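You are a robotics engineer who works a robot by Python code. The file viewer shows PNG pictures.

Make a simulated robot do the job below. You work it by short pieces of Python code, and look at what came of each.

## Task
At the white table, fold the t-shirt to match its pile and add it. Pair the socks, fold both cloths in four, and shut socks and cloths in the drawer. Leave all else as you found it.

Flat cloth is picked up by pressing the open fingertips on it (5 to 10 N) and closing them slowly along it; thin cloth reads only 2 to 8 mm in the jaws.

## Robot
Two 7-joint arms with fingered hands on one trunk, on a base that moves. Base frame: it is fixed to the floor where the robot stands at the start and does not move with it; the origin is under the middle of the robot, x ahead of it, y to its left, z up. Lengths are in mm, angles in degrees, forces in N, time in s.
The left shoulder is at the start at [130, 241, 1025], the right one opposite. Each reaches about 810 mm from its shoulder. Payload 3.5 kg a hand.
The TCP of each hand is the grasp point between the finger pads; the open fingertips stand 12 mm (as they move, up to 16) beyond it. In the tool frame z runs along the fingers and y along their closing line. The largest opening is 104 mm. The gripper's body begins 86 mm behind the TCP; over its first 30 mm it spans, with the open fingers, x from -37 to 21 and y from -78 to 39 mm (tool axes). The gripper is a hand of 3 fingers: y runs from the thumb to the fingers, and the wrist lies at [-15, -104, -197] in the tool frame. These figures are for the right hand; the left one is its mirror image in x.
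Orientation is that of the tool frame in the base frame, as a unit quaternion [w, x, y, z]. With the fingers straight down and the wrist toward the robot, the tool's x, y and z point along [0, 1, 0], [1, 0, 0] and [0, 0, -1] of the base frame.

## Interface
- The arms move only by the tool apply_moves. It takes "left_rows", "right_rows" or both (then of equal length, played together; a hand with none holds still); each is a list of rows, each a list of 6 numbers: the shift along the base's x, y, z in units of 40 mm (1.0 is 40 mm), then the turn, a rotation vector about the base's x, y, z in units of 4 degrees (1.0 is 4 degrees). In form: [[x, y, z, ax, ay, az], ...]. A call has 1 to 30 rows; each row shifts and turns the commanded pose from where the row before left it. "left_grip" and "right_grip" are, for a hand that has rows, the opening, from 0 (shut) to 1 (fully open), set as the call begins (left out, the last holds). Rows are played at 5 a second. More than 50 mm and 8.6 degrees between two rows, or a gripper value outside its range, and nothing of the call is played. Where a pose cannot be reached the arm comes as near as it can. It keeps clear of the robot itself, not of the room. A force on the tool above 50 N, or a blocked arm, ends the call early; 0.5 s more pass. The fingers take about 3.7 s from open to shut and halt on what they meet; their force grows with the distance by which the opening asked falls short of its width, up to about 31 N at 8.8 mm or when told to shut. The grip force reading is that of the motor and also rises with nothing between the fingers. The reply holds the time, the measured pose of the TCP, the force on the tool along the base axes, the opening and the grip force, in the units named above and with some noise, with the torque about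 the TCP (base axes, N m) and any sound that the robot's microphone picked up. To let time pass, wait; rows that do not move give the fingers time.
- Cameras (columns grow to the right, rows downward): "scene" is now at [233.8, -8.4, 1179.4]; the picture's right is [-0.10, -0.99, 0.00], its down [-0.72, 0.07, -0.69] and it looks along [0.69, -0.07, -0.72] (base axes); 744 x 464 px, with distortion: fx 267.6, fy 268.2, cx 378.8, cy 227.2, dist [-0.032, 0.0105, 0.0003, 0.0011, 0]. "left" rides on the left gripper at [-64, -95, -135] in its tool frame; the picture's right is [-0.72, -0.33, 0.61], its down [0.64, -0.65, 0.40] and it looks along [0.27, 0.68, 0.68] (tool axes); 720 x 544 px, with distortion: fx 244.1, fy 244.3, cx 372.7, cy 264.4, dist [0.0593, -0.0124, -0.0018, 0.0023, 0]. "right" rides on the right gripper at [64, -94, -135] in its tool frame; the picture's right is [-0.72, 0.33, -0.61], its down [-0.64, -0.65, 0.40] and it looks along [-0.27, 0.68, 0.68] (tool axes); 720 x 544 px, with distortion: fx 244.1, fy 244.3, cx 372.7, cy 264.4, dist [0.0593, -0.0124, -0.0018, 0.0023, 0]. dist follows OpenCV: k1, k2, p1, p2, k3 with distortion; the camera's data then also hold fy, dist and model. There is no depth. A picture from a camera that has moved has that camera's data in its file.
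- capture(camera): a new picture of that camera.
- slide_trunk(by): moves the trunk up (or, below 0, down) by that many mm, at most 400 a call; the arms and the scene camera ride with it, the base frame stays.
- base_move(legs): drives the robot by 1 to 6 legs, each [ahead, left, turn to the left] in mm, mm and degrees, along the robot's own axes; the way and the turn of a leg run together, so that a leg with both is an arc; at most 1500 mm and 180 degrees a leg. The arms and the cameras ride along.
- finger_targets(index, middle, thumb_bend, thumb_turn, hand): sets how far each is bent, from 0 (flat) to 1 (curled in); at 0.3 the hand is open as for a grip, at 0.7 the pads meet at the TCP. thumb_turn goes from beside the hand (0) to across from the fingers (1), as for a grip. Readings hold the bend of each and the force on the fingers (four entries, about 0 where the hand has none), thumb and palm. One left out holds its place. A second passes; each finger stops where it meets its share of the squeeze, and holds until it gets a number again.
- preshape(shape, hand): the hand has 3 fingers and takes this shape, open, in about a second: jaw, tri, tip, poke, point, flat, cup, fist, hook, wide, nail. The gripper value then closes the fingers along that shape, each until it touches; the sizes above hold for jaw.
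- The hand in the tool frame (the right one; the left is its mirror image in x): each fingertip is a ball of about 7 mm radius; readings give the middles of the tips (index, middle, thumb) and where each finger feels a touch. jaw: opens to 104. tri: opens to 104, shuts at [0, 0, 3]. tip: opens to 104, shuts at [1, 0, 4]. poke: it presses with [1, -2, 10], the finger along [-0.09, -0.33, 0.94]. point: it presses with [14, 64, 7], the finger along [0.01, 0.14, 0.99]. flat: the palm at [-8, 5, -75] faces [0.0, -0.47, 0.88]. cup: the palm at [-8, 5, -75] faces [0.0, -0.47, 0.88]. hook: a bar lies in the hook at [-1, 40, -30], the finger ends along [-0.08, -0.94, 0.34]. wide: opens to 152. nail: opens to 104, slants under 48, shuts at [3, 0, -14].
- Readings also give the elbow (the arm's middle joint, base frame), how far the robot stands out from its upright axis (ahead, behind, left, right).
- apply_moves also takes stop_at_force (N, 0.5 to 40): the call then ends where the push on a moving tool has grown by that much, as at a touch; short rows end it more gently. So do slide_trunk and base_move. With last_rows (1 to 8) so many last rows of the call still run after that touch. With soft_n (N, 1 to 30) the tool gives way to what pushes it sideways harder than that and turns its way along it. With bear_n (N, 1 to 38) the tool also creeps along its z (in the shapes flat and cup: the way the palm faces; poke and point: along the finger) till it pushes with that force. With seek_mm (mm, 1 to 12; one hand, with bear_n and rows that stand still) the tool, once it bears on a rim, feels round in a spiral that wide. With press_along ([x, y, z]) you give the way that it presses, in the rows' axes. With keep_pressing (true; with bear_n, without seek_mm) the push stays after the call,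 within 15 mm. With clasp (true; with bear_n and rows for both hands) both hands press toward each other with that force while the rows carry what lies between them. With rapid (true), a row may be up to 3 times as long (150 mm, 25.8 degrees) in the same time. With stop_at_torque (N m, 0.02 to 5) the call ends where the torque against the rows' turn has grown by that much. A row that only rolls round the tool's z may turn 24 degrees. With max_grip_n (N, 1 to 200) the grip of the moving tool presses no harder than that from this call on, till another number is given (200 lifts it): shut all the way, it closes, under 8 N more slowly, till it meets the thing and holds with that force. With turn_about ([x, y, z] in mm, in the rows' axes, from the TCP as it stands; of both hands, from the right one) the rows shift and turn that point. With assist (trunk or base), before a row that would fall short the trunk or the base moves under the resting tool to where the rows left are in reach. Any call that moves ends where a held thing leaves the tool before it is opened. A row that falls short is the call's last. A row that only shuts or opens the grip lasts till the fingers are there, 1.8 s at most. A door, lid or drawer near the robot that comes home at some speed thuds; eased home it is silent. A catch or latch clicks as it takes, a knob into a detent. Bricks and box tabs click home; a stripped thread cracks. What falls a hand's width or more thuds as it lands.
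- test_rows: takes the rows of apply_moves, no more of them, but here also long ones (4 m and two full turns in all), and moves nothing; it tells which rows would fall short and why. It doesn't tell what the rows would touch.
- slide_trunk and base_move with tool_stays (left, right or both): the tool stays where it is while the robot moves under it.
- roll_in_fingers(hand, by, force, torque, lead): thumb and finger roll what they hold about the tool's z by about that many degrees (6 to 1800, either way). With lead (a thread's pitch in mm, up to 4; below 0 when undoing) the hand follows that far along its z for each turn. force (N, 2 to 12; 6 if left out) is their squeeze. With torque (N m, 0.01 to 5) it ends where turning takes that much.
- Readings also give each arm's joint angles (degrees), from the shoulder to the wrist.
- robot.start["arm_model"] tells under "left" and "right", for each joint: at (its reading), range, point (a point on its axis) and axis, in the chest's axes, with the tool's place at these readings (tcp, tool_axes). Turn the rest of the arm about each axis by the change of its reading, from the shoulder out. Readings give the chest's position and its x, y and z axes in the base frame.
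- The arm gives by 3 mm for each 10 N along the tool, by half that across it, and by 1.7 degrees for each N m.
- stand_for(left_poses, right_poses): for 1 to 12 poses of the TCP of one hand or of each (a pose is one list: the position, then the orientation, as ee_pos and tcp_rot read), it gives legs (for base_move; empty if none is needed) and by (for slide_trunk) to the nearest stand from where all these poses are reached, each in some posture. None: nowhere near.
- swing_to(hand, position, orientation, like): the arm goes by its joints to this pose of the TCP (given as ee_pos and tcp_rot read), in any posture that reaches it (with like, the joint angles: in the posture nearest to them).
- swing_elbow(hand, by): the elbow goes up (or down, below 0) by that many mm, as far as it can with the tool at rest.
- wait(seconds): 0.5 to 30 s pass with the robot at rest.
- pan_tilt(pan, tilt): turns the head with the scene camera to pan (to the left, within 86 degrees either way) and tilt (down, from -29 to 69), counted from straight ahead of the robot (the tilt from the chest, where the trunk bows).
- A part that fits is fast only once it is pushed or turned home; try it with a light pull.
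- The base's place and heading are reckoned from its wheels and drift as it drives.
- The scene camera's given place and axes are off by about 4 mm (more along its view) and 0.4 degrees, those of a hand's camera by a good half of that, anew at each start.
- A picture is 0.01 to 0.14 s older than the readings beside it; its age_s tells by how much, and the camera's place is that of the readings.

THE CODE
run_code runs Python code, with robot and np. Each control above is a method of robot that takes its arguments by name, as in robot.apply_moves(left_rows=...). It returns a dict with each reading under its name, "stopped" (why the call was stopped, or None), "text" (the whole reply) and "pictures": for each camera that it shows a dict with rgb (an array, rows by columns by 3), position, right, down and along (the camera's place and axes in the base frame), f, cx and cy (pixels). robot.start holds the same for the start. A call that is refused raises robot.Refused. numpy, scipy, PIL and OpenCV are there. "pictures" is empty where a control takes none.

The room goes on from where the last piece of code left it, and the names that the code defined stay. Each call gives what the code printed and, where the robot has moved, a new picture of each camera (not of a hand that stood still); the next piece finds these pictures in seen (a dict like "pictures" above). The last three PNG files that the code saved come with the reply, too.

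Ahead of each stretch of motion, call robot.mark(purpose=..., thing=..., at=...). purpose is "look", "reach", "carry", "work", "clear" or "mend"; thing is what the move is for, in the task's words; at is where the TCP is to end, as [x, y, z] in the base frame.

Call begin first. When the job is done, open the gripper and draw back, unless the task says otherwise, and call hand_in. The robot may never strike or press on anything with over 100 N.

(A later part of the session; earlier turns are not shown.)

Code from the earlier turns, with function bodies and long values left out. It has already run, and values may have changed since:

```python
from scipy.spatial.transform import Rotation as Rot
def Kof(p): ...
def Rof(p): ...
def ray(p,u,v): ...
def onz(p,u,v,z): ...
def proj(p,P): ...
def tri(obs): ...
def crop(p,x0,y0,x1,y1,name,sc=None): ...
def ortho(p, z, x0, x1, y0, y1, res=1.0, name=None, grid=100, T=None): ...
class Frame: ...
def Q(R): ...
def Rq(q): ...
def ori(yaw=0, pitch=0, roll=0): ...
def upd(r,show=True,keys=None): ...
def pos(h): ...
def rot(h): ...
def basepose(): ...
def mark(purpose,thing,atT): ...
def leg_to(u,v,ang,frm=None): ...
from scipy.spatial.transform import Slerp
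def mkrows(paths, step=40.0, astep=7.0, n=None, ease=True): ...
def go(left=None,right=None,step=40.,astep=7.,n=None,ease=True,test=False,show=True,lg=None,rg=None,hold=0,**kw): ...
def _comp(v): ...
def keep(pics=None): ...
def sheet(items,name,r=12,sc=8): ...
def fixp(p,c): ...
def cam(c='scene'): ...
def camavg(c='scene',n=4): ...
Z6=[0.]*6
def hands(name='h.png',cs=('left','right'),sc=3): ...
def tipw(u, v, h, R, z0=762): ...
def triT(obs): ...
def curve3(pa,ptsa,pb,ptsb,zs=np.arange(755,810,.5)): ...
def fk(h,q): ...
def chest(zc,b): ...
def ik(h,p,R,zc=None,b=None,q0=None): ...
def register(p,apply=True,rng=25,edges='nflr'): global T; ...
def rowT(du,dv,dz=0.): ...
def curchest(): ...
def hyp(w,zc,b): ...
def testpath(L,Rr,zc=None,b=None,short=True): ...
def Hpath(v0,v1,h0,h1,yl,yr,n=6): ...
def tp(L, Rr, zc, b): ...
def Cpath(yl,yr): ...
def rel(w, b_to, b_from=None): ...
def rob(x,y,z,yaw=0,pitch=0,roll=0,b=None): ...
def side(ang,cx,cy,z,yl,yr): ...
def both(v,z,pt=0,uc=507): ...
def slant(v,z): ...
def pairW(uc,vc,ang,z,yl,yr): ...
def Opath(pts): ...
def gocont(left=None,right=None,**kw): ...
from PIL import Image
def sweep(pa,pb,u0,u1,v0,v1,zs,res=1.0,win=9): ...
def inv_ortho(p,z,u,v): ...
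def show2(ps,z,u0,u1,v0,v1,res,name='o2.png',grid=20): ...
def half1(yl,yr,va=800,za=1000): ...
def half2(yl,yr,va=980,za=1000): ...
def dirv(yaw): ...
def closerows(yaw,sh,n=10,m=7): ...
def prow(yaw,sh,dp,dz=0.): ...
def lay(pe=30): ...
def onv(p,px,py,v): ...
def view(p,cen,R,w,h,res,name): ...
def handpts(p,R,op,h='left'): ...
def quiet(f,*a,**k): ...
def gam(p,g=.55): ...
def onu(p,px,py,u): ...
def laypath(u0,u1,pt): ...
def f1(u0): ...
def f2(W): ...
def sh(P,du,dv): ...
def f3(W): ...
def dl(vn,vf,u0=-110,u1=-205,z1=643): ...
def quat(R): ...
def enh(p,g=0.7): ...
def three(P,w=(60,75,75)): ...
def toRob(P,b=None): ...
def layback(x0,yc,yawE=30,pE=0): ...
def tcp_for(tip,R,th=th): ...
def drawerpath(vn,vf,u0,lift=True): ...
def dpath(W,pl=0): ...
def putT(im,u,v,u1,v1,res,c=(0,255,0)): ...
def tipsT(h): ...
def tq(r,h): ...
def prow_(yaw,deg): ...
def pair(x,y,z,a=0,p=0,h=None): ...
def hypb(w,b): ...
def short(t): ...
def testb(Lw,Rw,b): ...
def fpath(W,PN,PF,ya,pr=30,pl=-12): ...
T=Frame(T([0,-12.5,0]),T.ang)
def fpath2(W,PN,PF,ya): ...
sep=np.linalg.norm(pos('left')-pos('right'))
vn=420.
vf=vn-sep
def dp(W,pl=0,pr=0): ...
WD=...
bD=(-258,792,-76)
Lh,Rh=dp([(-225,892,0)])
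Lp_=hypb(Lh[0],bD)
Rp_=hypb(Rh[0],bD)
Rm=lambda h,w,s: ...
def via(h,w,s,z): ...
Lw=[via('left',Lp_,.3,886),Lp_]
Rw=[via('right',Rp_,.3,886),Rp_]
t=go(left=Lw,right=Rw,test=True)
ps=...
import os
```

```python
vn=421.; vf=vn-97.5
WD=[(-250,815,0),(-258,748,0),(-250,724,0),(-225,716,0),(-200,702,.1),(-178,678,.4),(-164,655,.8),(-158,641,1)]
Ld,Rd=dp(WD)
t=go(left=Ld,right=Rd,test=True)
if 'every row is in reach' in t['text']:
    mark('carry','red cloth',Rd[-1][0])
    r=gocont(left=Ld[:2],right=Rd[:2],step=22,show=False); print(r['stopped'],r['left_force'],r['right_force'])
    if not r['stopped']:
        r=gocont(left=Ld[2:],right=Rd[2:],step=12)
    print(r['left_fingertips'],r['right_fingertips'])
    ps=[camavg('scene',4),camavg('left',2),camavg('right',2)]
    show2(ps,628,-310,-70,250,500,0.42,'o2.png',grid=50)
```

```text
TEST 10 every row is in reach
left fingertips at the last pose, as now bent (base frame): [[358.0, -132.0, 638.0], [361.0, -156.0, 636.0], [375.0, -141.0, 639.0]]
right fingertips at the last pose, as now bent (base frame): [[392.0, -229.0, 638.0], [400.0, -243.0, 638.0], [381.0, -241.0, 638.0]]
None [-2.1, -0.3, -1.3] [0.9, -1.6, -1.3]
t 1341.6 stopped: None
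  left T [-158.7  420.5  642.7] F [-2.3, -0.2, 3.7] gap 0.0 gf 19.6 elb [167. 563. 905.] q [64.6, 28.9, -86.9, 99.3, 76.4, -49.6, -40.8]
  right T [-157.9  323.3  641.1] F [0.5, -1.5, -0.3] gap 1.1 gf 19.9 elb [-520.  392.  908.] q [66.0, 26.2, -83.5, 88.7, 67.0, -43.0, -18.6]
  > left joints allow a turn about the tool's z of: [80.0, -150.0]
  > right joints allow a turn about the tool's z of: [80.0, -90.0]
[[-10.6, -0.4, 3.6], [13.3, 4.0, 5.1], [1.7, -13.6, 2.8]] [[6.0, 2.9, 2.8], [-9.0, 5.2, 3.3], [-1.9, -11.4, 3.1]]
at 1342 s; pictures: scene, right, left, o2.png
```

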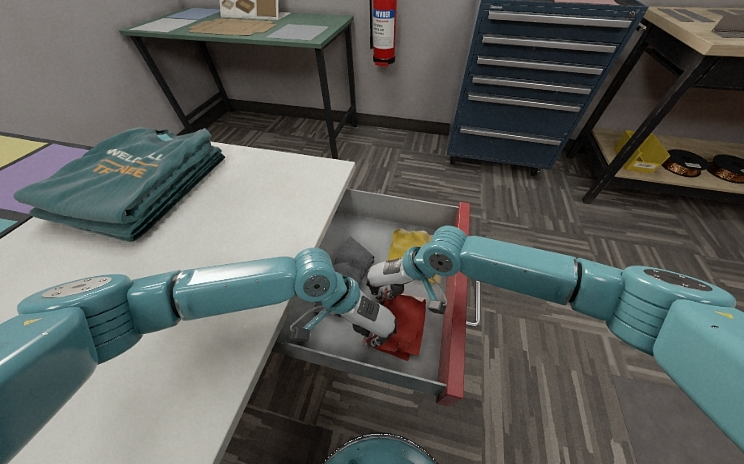

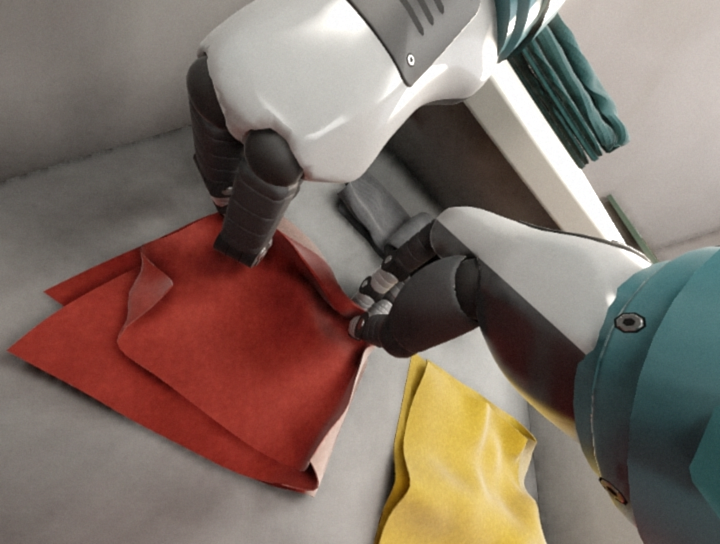

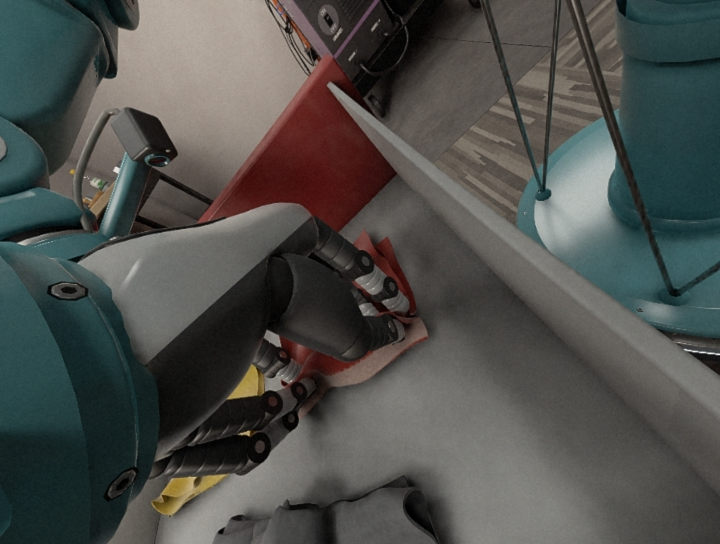

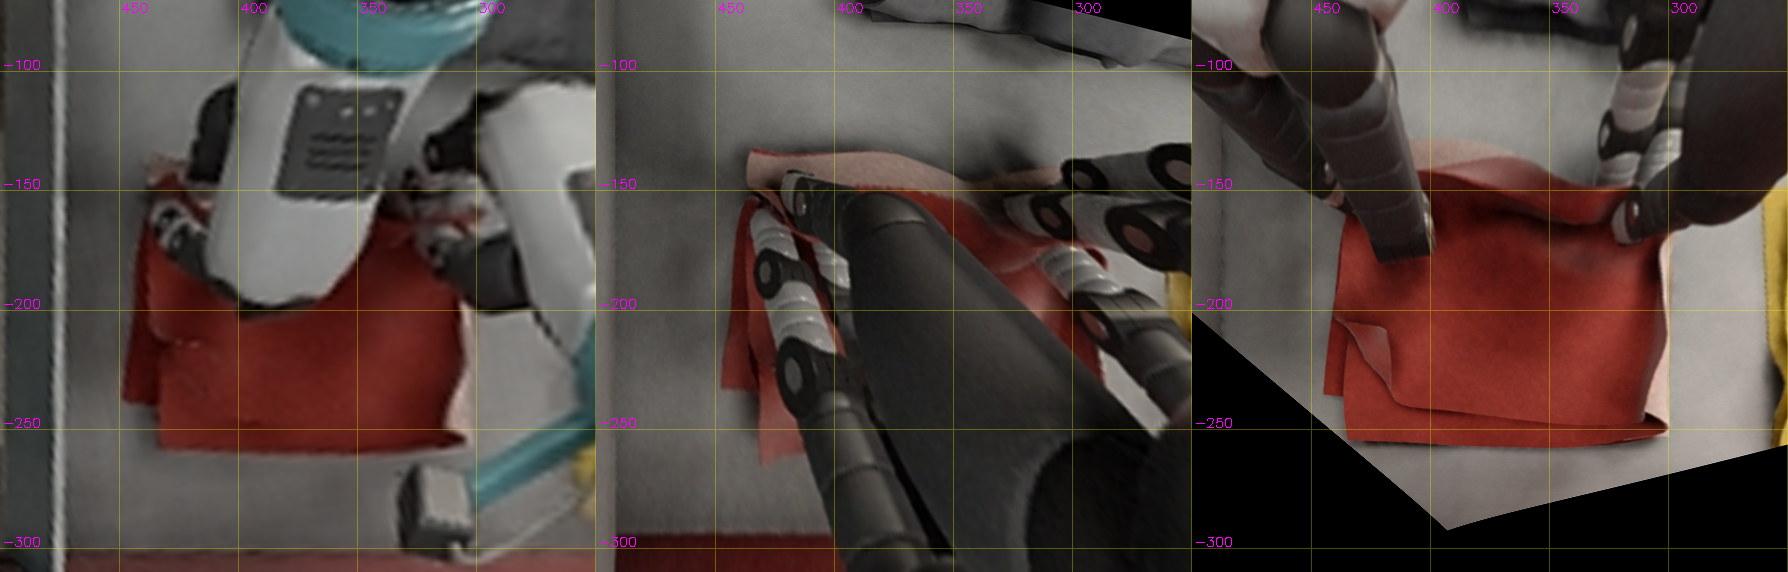

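```python
mark('clear','red cloth',(-152,vf,675))
r=robot.apply_moves(left_rows=[rowT(1,0,0.3)]*5+[Z6]*3,right_rows=[rowT(1,0,-0.05)]*5+[Z6]*3,left_grip=0.44,right_grip=0.44); upd(r); print(r['left_fingertips'],r['right_fingertips'])
r=gocont(left=[((-153,vn,665),ori(180))],right=[((-153,vf,665),ori(0))],step=9,show=False)
ps=[camavg('scene',4),camavg('left',2),camavg('right',2)]
show2(ps,632,-310,-70,250,500,0.42,'o2.png',grid=50)
```

```text
t 1343.2 stopped: None
  left T [-152.9  420.9  642.4] F [-2.0, 0.7, -1.5] gap 45.7 gf 0.0 elb [171. 565. 906.] q [64.6, 29.6, -86.8, 99.4, 77.0, -49.8, -41.6]
  right T [-152.6  323.4  641.2] F [0.5, -1.7, -1.2] gap 46.4 gf 0.1 elb [-515.  389.  911.] q [66.9, 25.3, -84.7, 87.9, 67.2, -42.4, -17.9]
  > left_mean force: [-2.11, 0.51, -1.72]
  > right_mean force: [0.58, -2.22, -1.14]
  > left joints allow a turn about the tool's z of: [80.0, -150.0]
  > right joints allow a turn about the tool's z of: [80.0, -90.0]
[[-6.0, 29.7, 4.4], [10.7, 29.6, 3.9], [-0.2, -31.1, 3.1]] [[6.0, 29.8, 4.2], [-11.0, 30.0, 4.1], [0.1, -30.8, 3.0]]
at 1344 s; pictures: scene, right, left, o2.png
```

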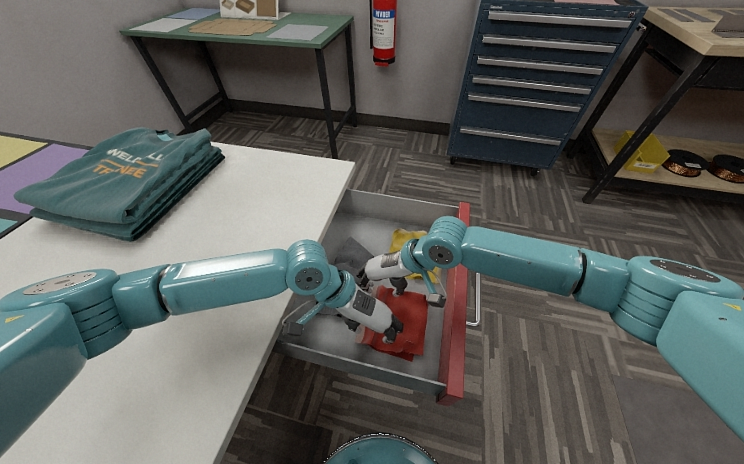

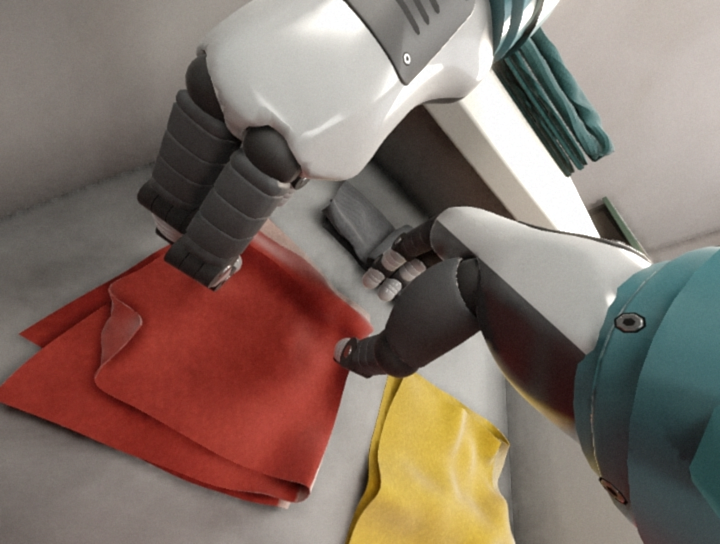

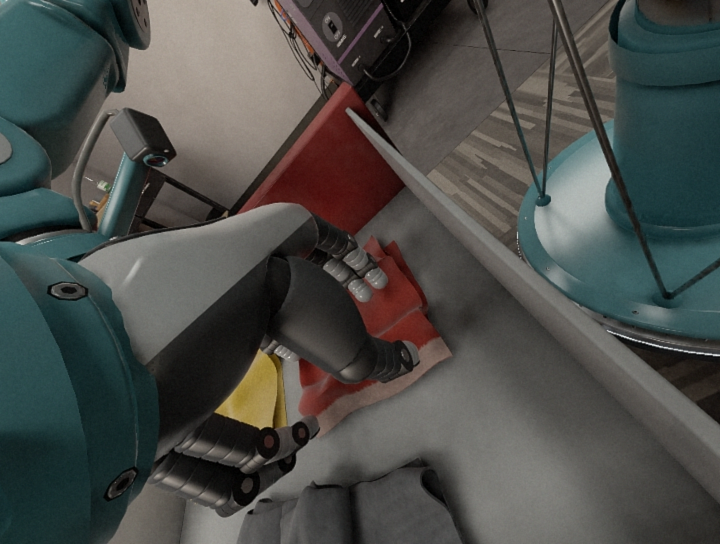

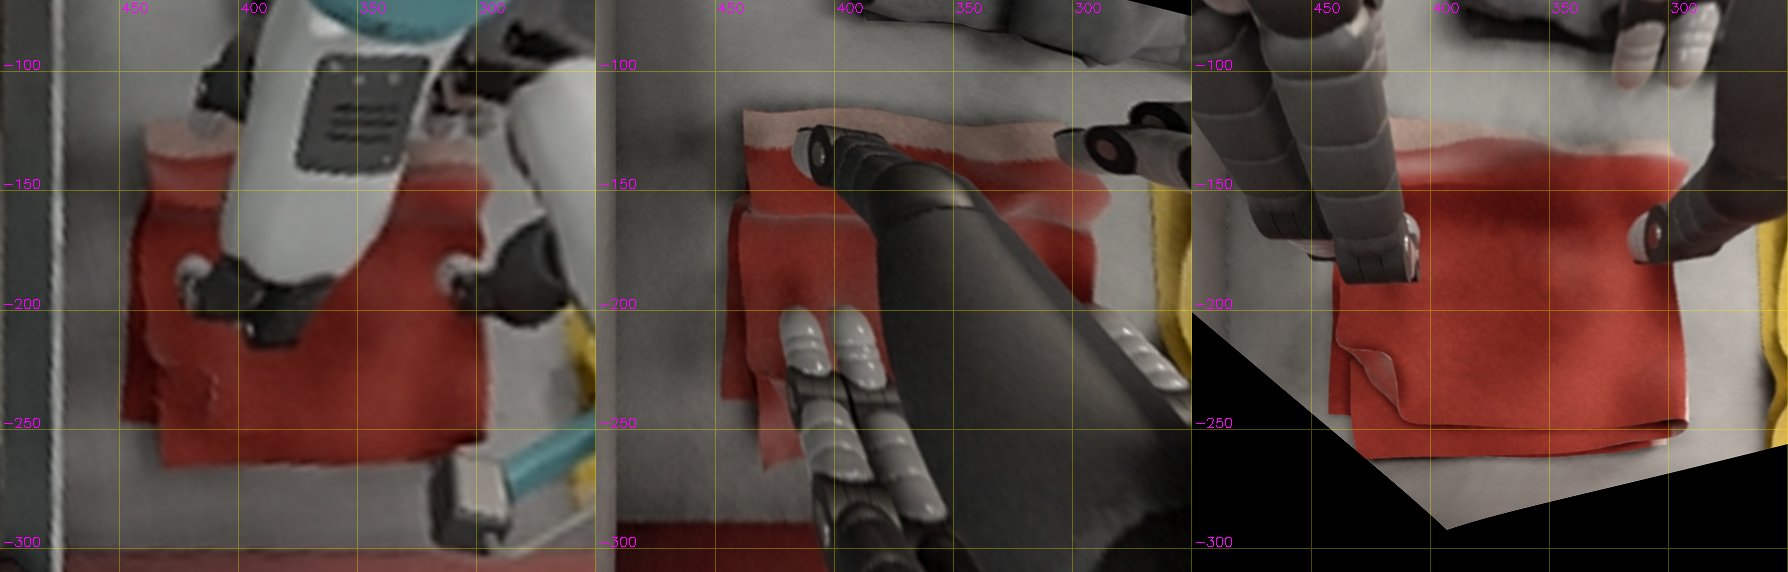

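```python
mark('work','red cloth',(-168,326,639))
r=go(left=[((-159,419,646),ori(180,0.4))],right=[((-164,326,646),ori(0,0.0))],step=11,show=False)
r=robot.apply_moves(left_rows=[Z6]*4,right_rows=[Z6]*4,bear_n=4); upd(r,False); print(pos('left'),pos('right'),r['left_force'],r['right_force'])
r=robot.apply_moves(left_rows=[rowT(-2,0)]*3+[Z6]*2,right_rows=[rowT(-2,0)]*3+[Z6]*2,left_grip=0.57,right_grip=0.57,bear_n=4); upd(r)
zf=pos('left')[2]
r=go(left=[(pos('left')+[0,0,24],ori(180))],right=[(pos('right')+[0,0,24],ori(0))],step=12,show=False)
ps=[camavg('scene',4),camavg('left',2),camavg('right',2)]
show2(ps,zf-9,-310,-70,250,500,0.42,'o2.png',grid=50)
```

```text
[-159.26902587  418.40290399  638.2       ] [-163.81778588  326.27577019  639.        ] [-1.7, 0.3, 0.4] [0.9, -2.5, 0.9]
t 1348.1 stopped: None
  left T [-166.3  418.6  637.3] F [-2.7, 0.7, 5.2] gap 54.7 gf 5.6 elb [161. 563. 899.] q [63.4, 27.5, -86.4, 97.3, 76.8, -48.9, -42.4]
  right T [-169.2  326.5  638. ] F [0.9, -1.6, 3.6] gap 60.1 gf 0.2 elb [-531.  394.  909.] q [65.5, 28.2, -84.1, 90.0, 68.0, -41.7, -19.6]
  > left_mean force: [-1.43, 0.61, 4.29]
  > right_mean force: [0.61, -1.94, 3.49]
  > left joints allow a turn about the tool's z of: [80.0, -140.0]
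  > right joints allow a turn about the tool's z of: [80.0, -100.0]
at 1349 s; pictures: scene, right, left, o2.png
```

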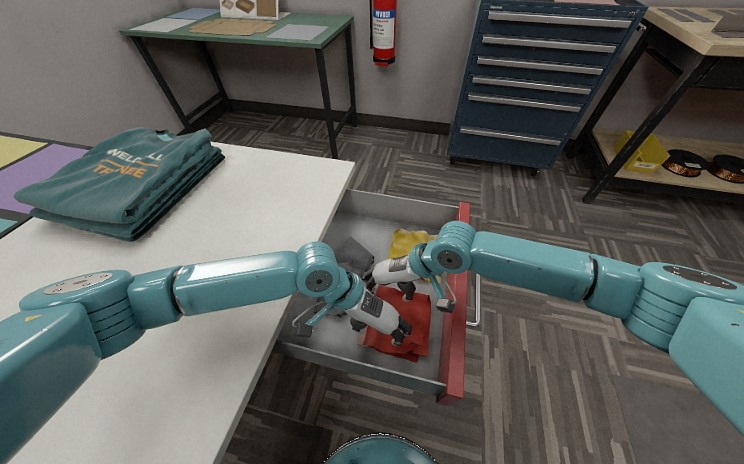

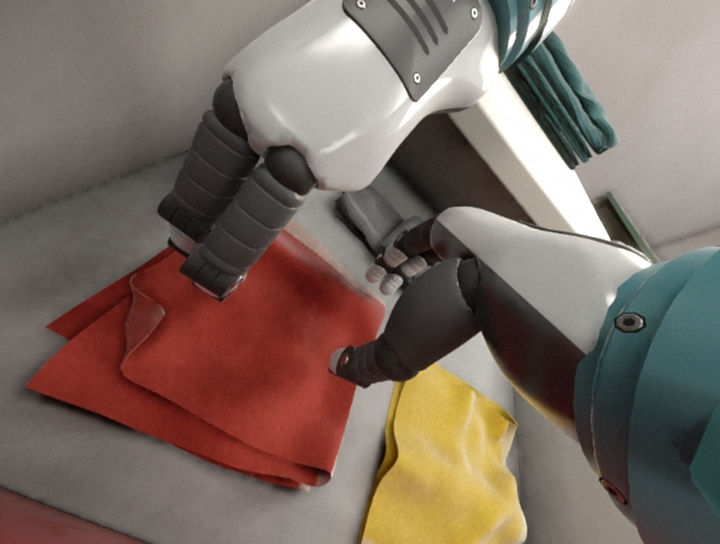

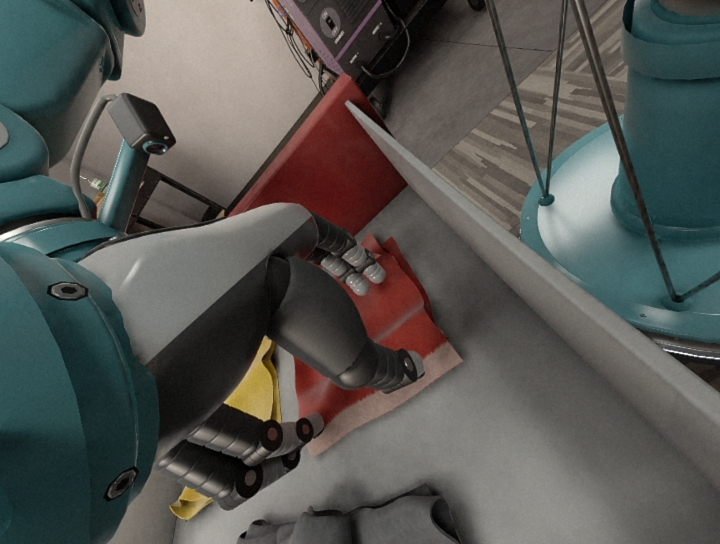

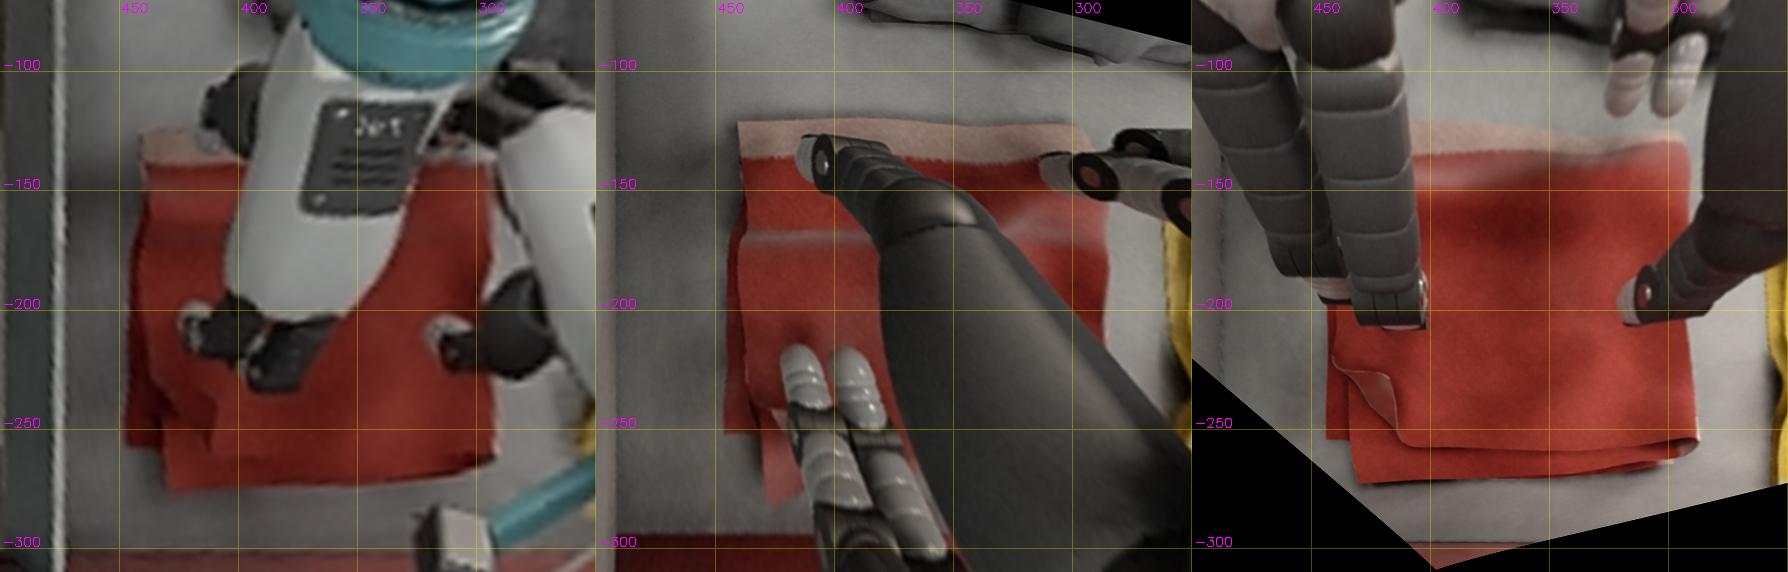

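```python
Lw=[((-192,410,664),ori(180,3)),((-222,397,655),ori(180,6))]
Rw=[((-178,321,660),ori(16)),((-186,316,645),ori(33))]
Ls=[((-225,399,641),ori(180,6)),((-240,424,640),ori(180,6)),((-250,447,639.7),ori(180,6)),((-249,453,655),ori(180,6))]
t=go(left=Lw+Ls,right=Rw+[Rw[-1]]*4,test=True)
if 'every row is in reach' in t['text']:
    mark('reach','red cloth',Lw[-1][0])
    r=go(left=Lw,right=Rw,step=12,astep=5,lg=0.03,rg=0.4,show=False); print(r['stopped'],r['left_force'],r['right_force'])
    r=robot.apply_moves(right_rows=[Z6]*5,bear_n=4.5,keep_pressing=True); upd(r,False); print(pos('right'),r['right_force'],r['left_fingertips'])
    mark('work','red cloth',Ls[-1][0])
    r=go(left=Ls,step=8)
    ps=[camavg('scene',4),camavg('left',2),camavg('right',2)]
    show2(ps,628,-310,-70,250,500,0.42,'o2.png',grid=50)
```

```text
TEST 9 every row is in reach
left fingertips at the last pose, as now bent (base frame): [[229.0, -144.0, 654.0], [233.0, -160.0, 654.0], [301.0, -128.0, 647.0]]
right fingertips at the last pose, as now bent (base frame): [[385.0, -218.0, 641.0], [398.0, -229.0, 641.0], [342.0, -280.0, 642.0]]
None [-2.3, 0.5, -1.6] [-0.5, -3.1, -2.0]
[-185.12822627  316.05984485  636.9       ] [-0.4, -3.8, 7.4] [[-6.2, 9.4, 3.7], [10.4, 8.4, 4.1], [-0.2, -9.5, 3.0]]
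t 1356.8 stopped: None
  left T [-248.7  453.1  653.8] F [-2.2, 0.1, -2.0] gap 3.2 gf 0.2 elb [126. 559. 878.] q [59.7, 20.7, -87.1, 101.9, 66.8, -46.3, -29.8]
  right T [-184.9  316.3  637.1] F [1.0, -2.7, 4.1] gap 42.8 gf 0.0 elb [-496.  384.  915.] q [68.3, 21.7, -80.3, 72.0, 96.1, -59.9, -73.0]
  > right_still pressing with: 4.5
  > left joints allow a turn about the tool's z of: [170.0, -100.0]
at 1357 s; pictures: scene, right, left, o2.png
```

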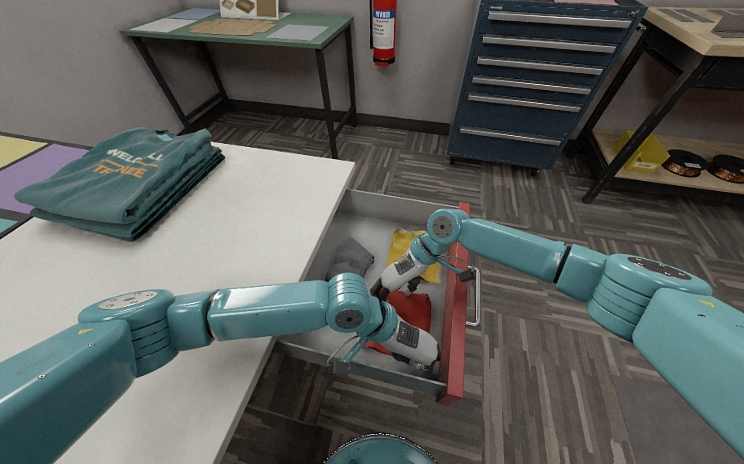

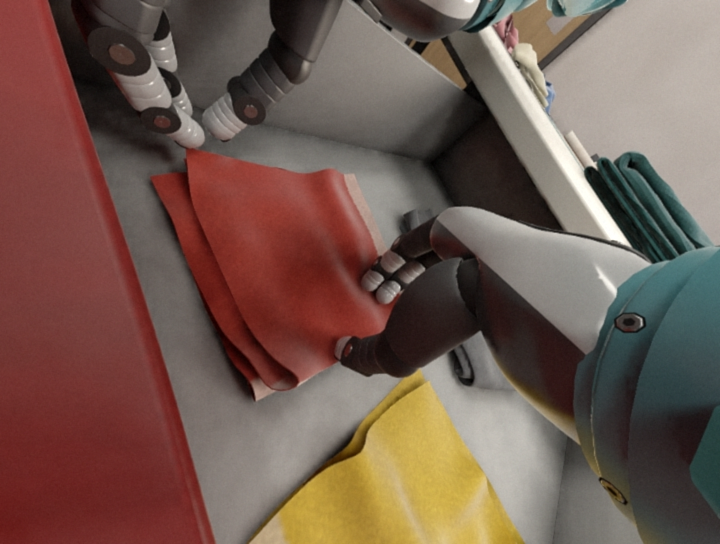

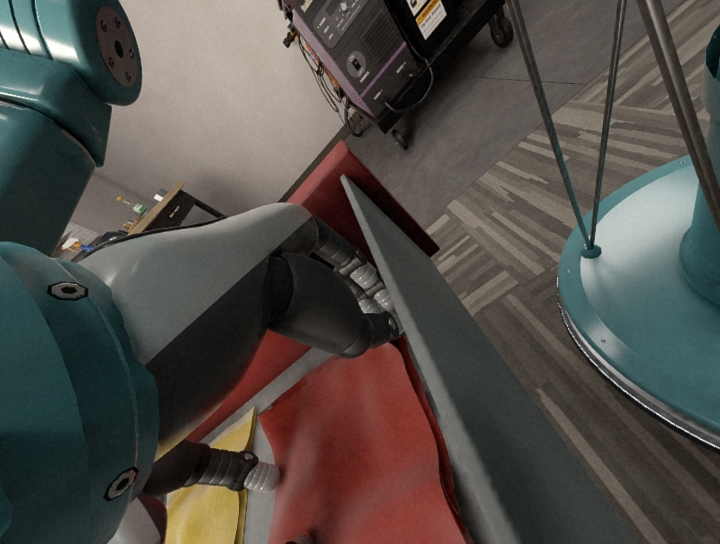

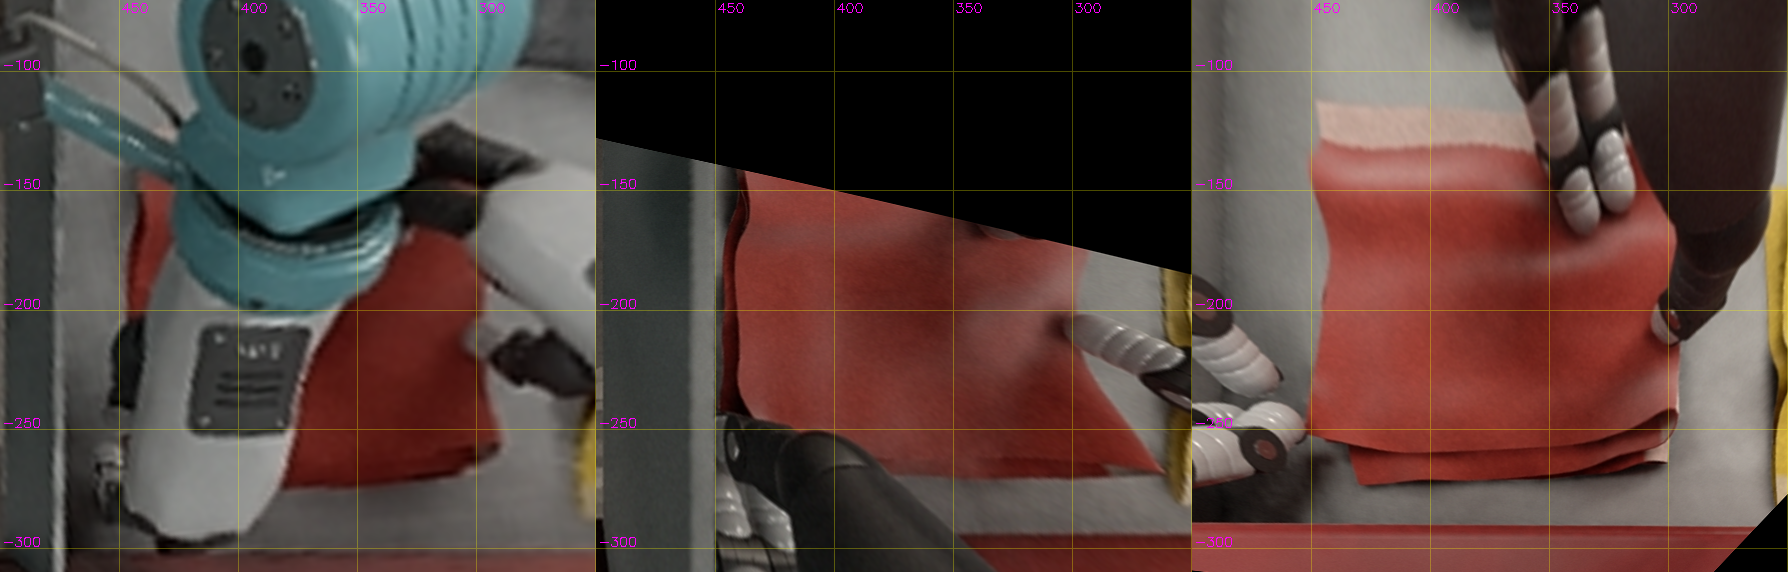

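```python
RH=ori(0,55); zt=RH[:,2]
bar=np.array([-357.,290.,662.])
Lw=[((-243,449,700),ori(180,4)),((-225,445,785),ori(182,2)),((-120,455,860),ori(195)),((0,465,890),ori(208)),((60,470,895),ori(215))]
Rw=[((-186,315,690),ori(30)),((-215,310,785),ori(20,8)),((-325,296,805),ori(8,28)),((-405,290,745),ori(0,50)),(bar-zt*52,RH)]
t=go(left=Lw,right=Rw,test=True)
print(testpath(None,Rw+[(bar+zt*5,RH),(bar+zt*5+[160,0,0],RH),(bar+zt*5+[322,0,0],RH),(bar+[322,0,0]-zt*60,RH)]))
if 'every row is in reach' in t['text']:
    mark('clear','red cloth',(-215,310,785))
    r=go(left=Lw[:2],right=Rw[:2],step=26)
    ps=[camavg('scene',4),camavg('left',2),camavg('right',2)]
    show2(ps,628,-320,10,70,500,0.65,'o2.png',grid=50)
```

```text
TEST 15 every row is in reach
left fingertips at the last pose, as now bent (base frame): [[545.0, -34.0, 891.0], [559.0, -44.0, 891.0], [561.0, -23.0, 893.0]]
right fingertips at the last pose, as now bent (base frame): [[186.0, -328.0, 710.0], [191.0, -344.0, 710.0], [156.0, -344.0, 664.0]]
every row is in reach
t 1359.1 stopped: None
  left T [-225.4  445.3  785.2] F [-2.4, 0.6, -1.9] gap 3.2 gf 0.1 elb [148. 523. 936.] q [72.9, 23.0, -78.7, 118.1, 72.2, -63.3, -13.1]
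  right T [-216.4  309.9  782.2] F [0.0, -2.6, -1.1] gap 42.1 gf 0.1 elb [-581.  380.  966.] q [74.8, 39.2, -71.8, 98.0, 100.8, -60.3, -50.5]
  > left joints allow a turn about the tool's z of: [180.0, -40.0]
  > right joints allow a turn about the tool's z of: [100.0, -140.0]
at 1359 s; pictures: scene, right, left, o2.png
```

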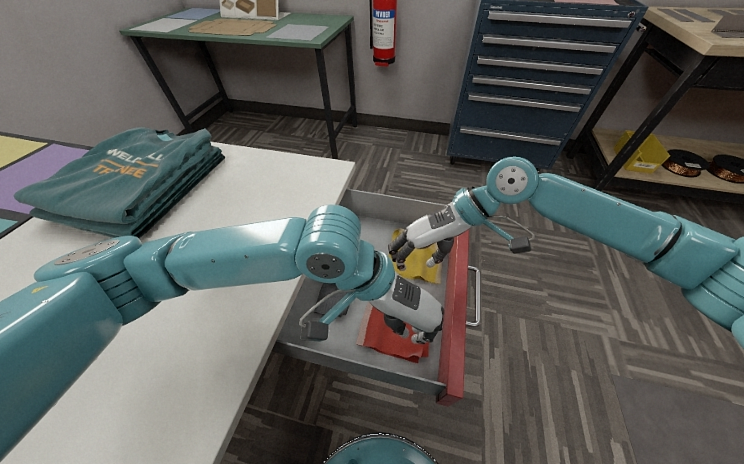

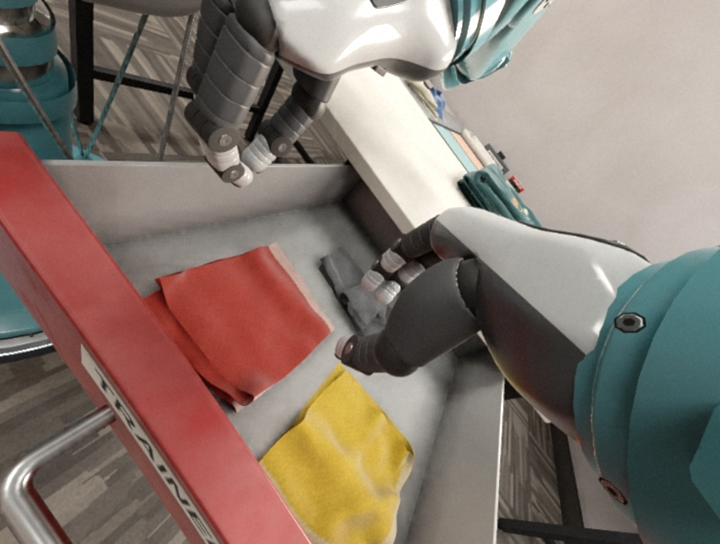

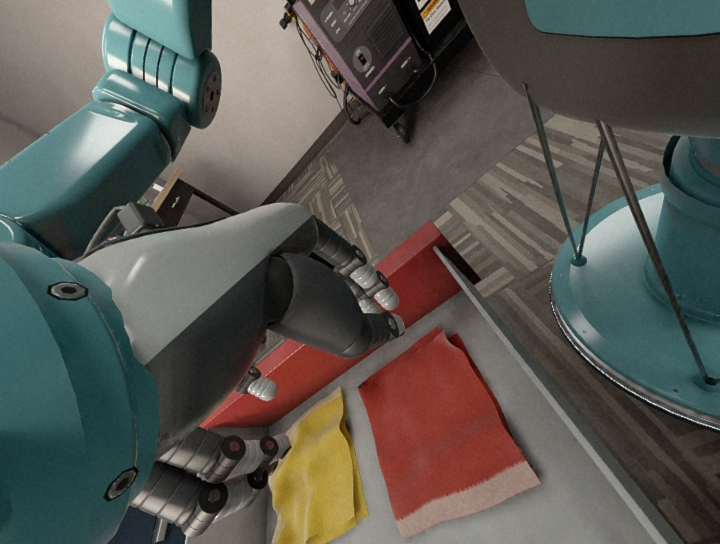

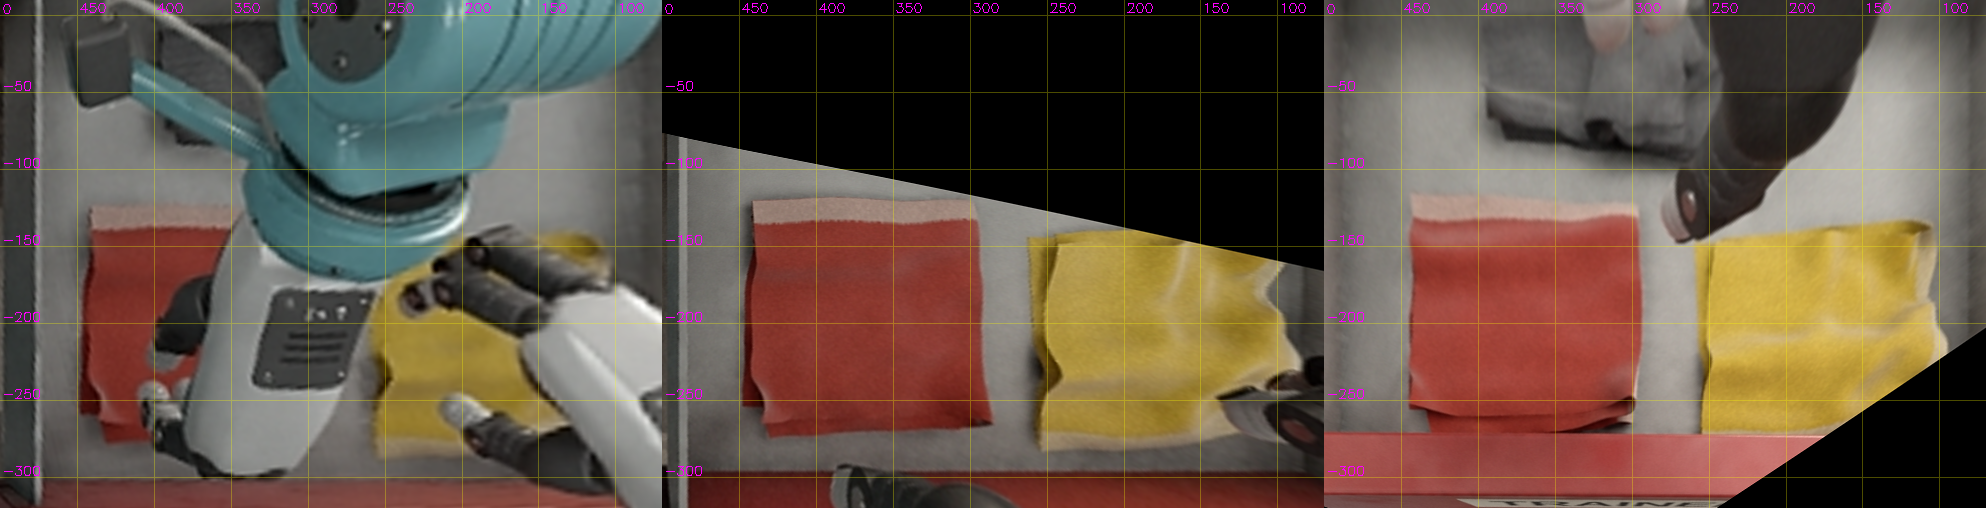

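```python
print(pos('left'),pos('right'),basepose())
t=go(left=Lw[2:],right=Rw[2:],test=True)
if 'every row is in reach' in t['text'] and abs(pos('right')[2]-782)<15:
    mark('reach','drawer',bar+zt*5)
    r=go(left=Lw[2:],right=Rw[2:],step=30,astep=6,lg=0.3,rg=0.38)
    ps=[camavg('scene',6),camavg('left',2),camavg('right',3)]
    crop(enh(ps[0],0.8),290,170,530,420,'s.png')
    crop(enh(ps[2],0.8),260,170,480,390,'r.png')
```

```text
[-225.35421368  445.30937071  785.2       ] [-216.38485601  309.8903151   782.2       ] [-255.37633948  794.9228029   -76.82995022]
TEST 10 every row is in reach
left fingertips at the last pose, as now bent (base frame): [[545.0, -35.0, 891.0], [559.0, -44.0, 891.0], [561.0, -23.0, 892.0]]
right fingertips at the last pose, as now bent (base frame): [[187.0, -328.0, 712.0], [192.0, -344.0, 712.0], [158.0, -343.0, 667.0]]
t 1362.1 stopped: None
  left T [ 60.2 469.4 894.8] F [-2.1, 0.8, -1.3] gap 31.0 gf 0.0 elb [ 304.  753. 1064.] q [75.1, 82.7, -56.8, 135.2, 102.2, -60.1, -19.3]
  right T [-399.4  289.6  691.6] F [-0.7, 0.2, 0.7] gap 40.0 gf 0.1 elb [-635.  518.  858.] q [26.3, 41.5, -24.1, 59.5, 144.2, -82.9, -116.2]
  > left joints allow a turn about the tool's z of: [190.0, -20.0]
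  > right joints allow a turn about the tool's z of: [100.0, -80.0]
at 1362 s; pictures: scene, right, left, s.png, r.png
```

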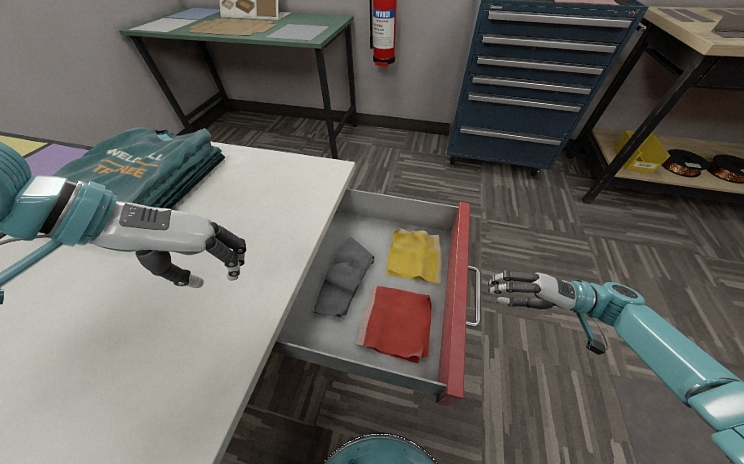

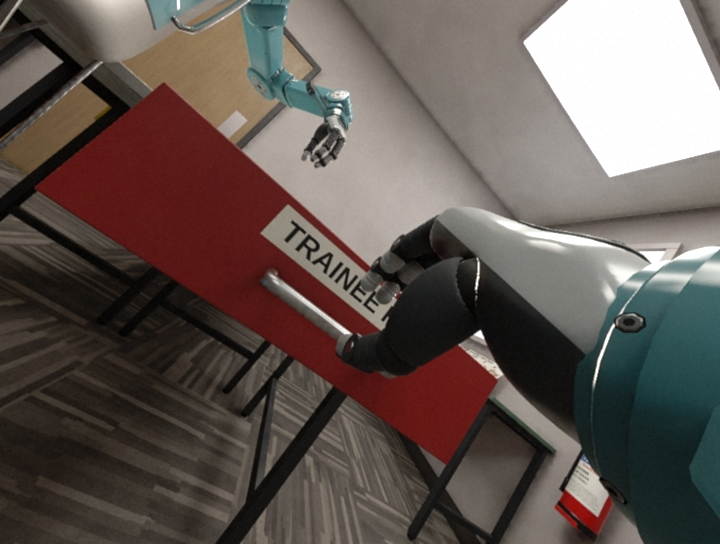

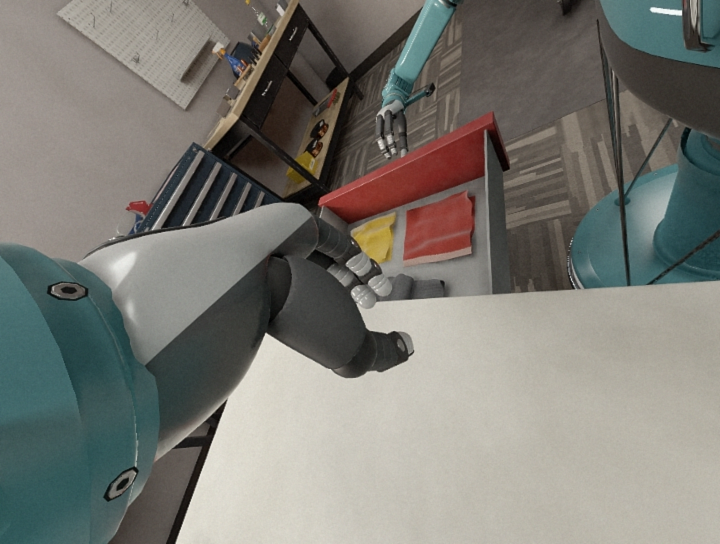

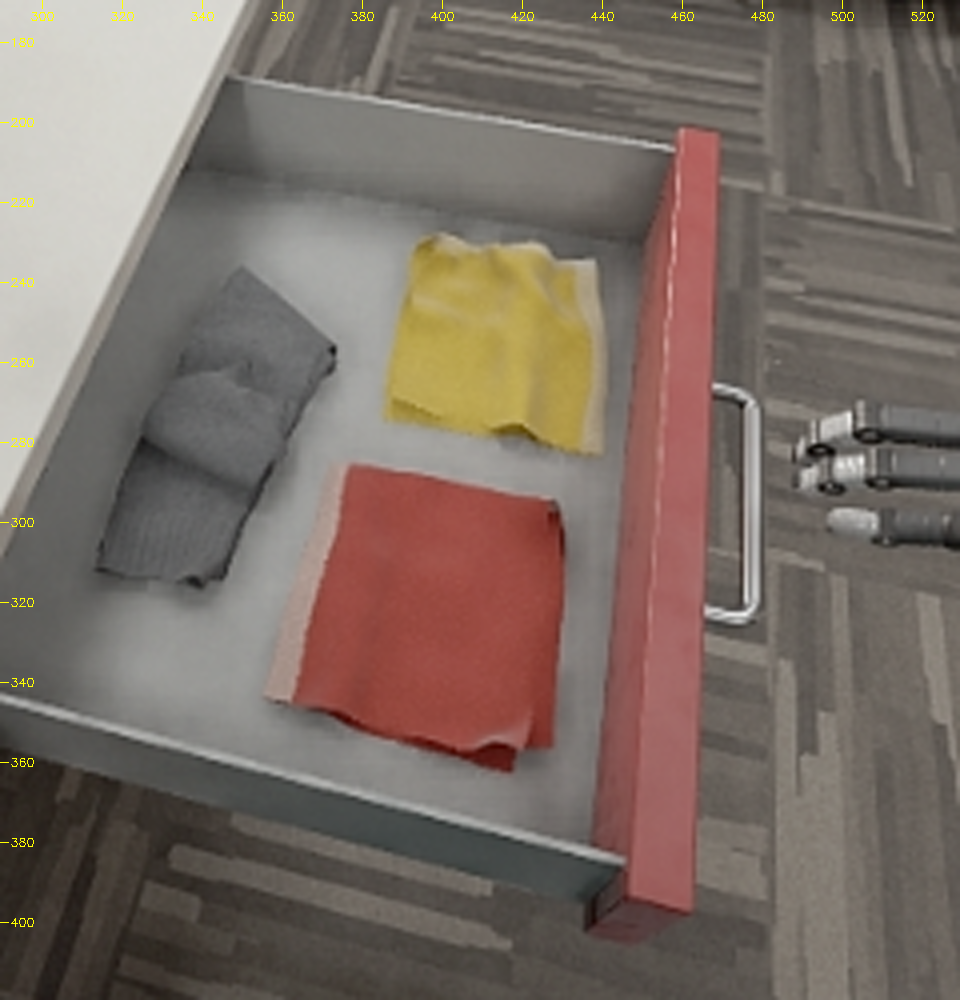

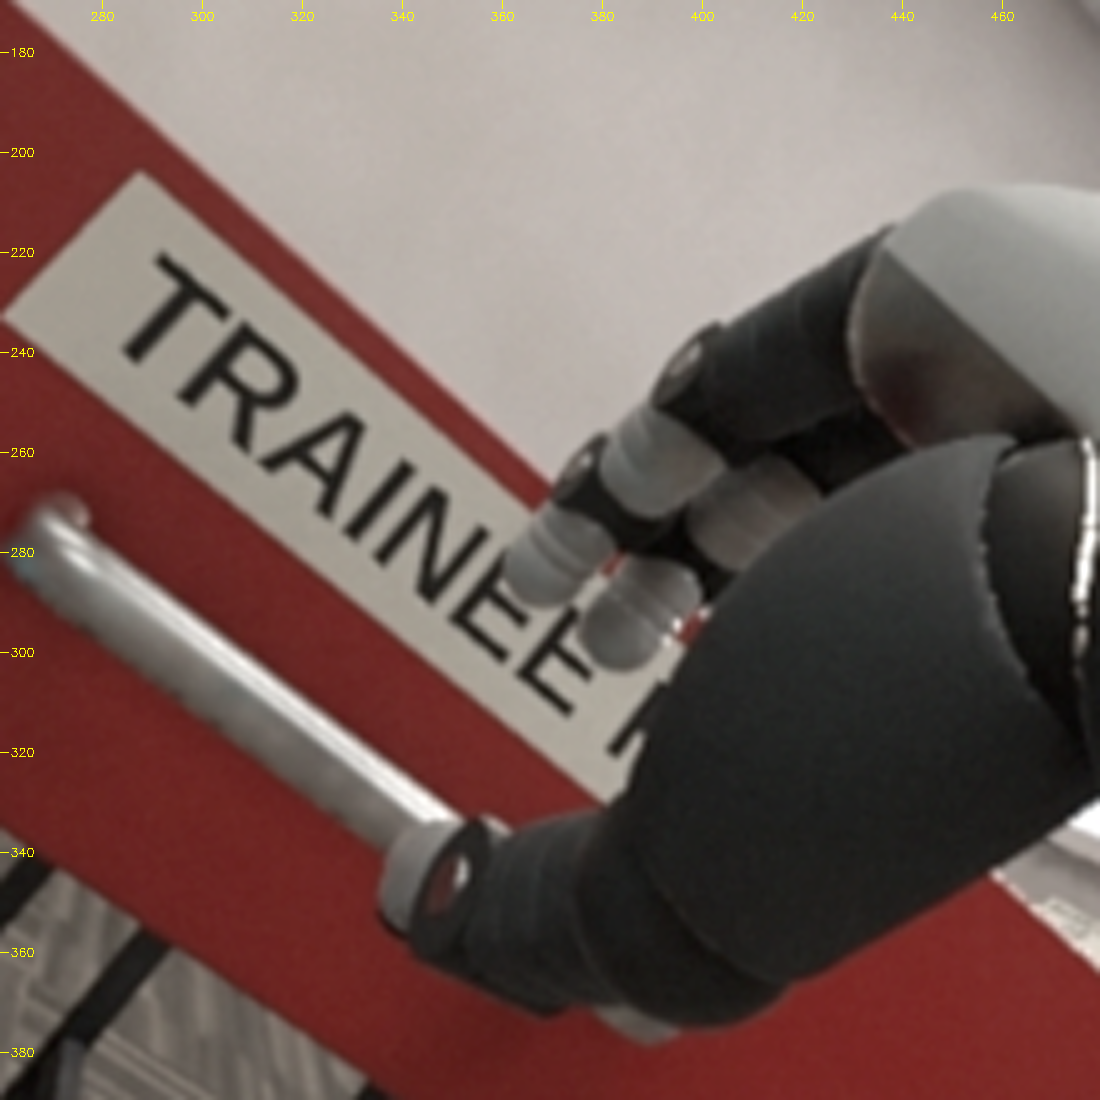

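```python
def plane(p,a,b):
    def dirn(q):
        rr=ray(p,*q)
        d=rr[1] if isinstance(rr,tuple) else rr
        return T.R.T@np.array(d,float).ravel()
    c=T.inv(np.array(p['position'],float)); n=np.cross(dirn(a),dirn(b)); n/=np.linalg.norm(n); return n,n@c
n1,d1=plane(ps[0],(477.4,278),(477.2,316)); n2,d2=plane(ps[2],(288,294),(334,328))
for v_ in (260,290,320):
    x=np.linalg.solve(np.array([[n1[0],n1[2]],[n2[0],n2[2]]]),[d1-n1[1]*v_,d2-n2[1]*v_]); print(v_,x)
ps[0]=camavg('scene',10)
crop(enh(ps[0],0.6),295,225,395,325,'s.png')
crop(enh(ps[1],0.55),345,180,485,320,'l.png')
```

```text
260 [-367.16691391  666.56652253]
290 [-367.24029145  666.35666786]
320 [-367.31366899  666.1468132 ]
at 1362 s; pictures: s.png, l.png
```

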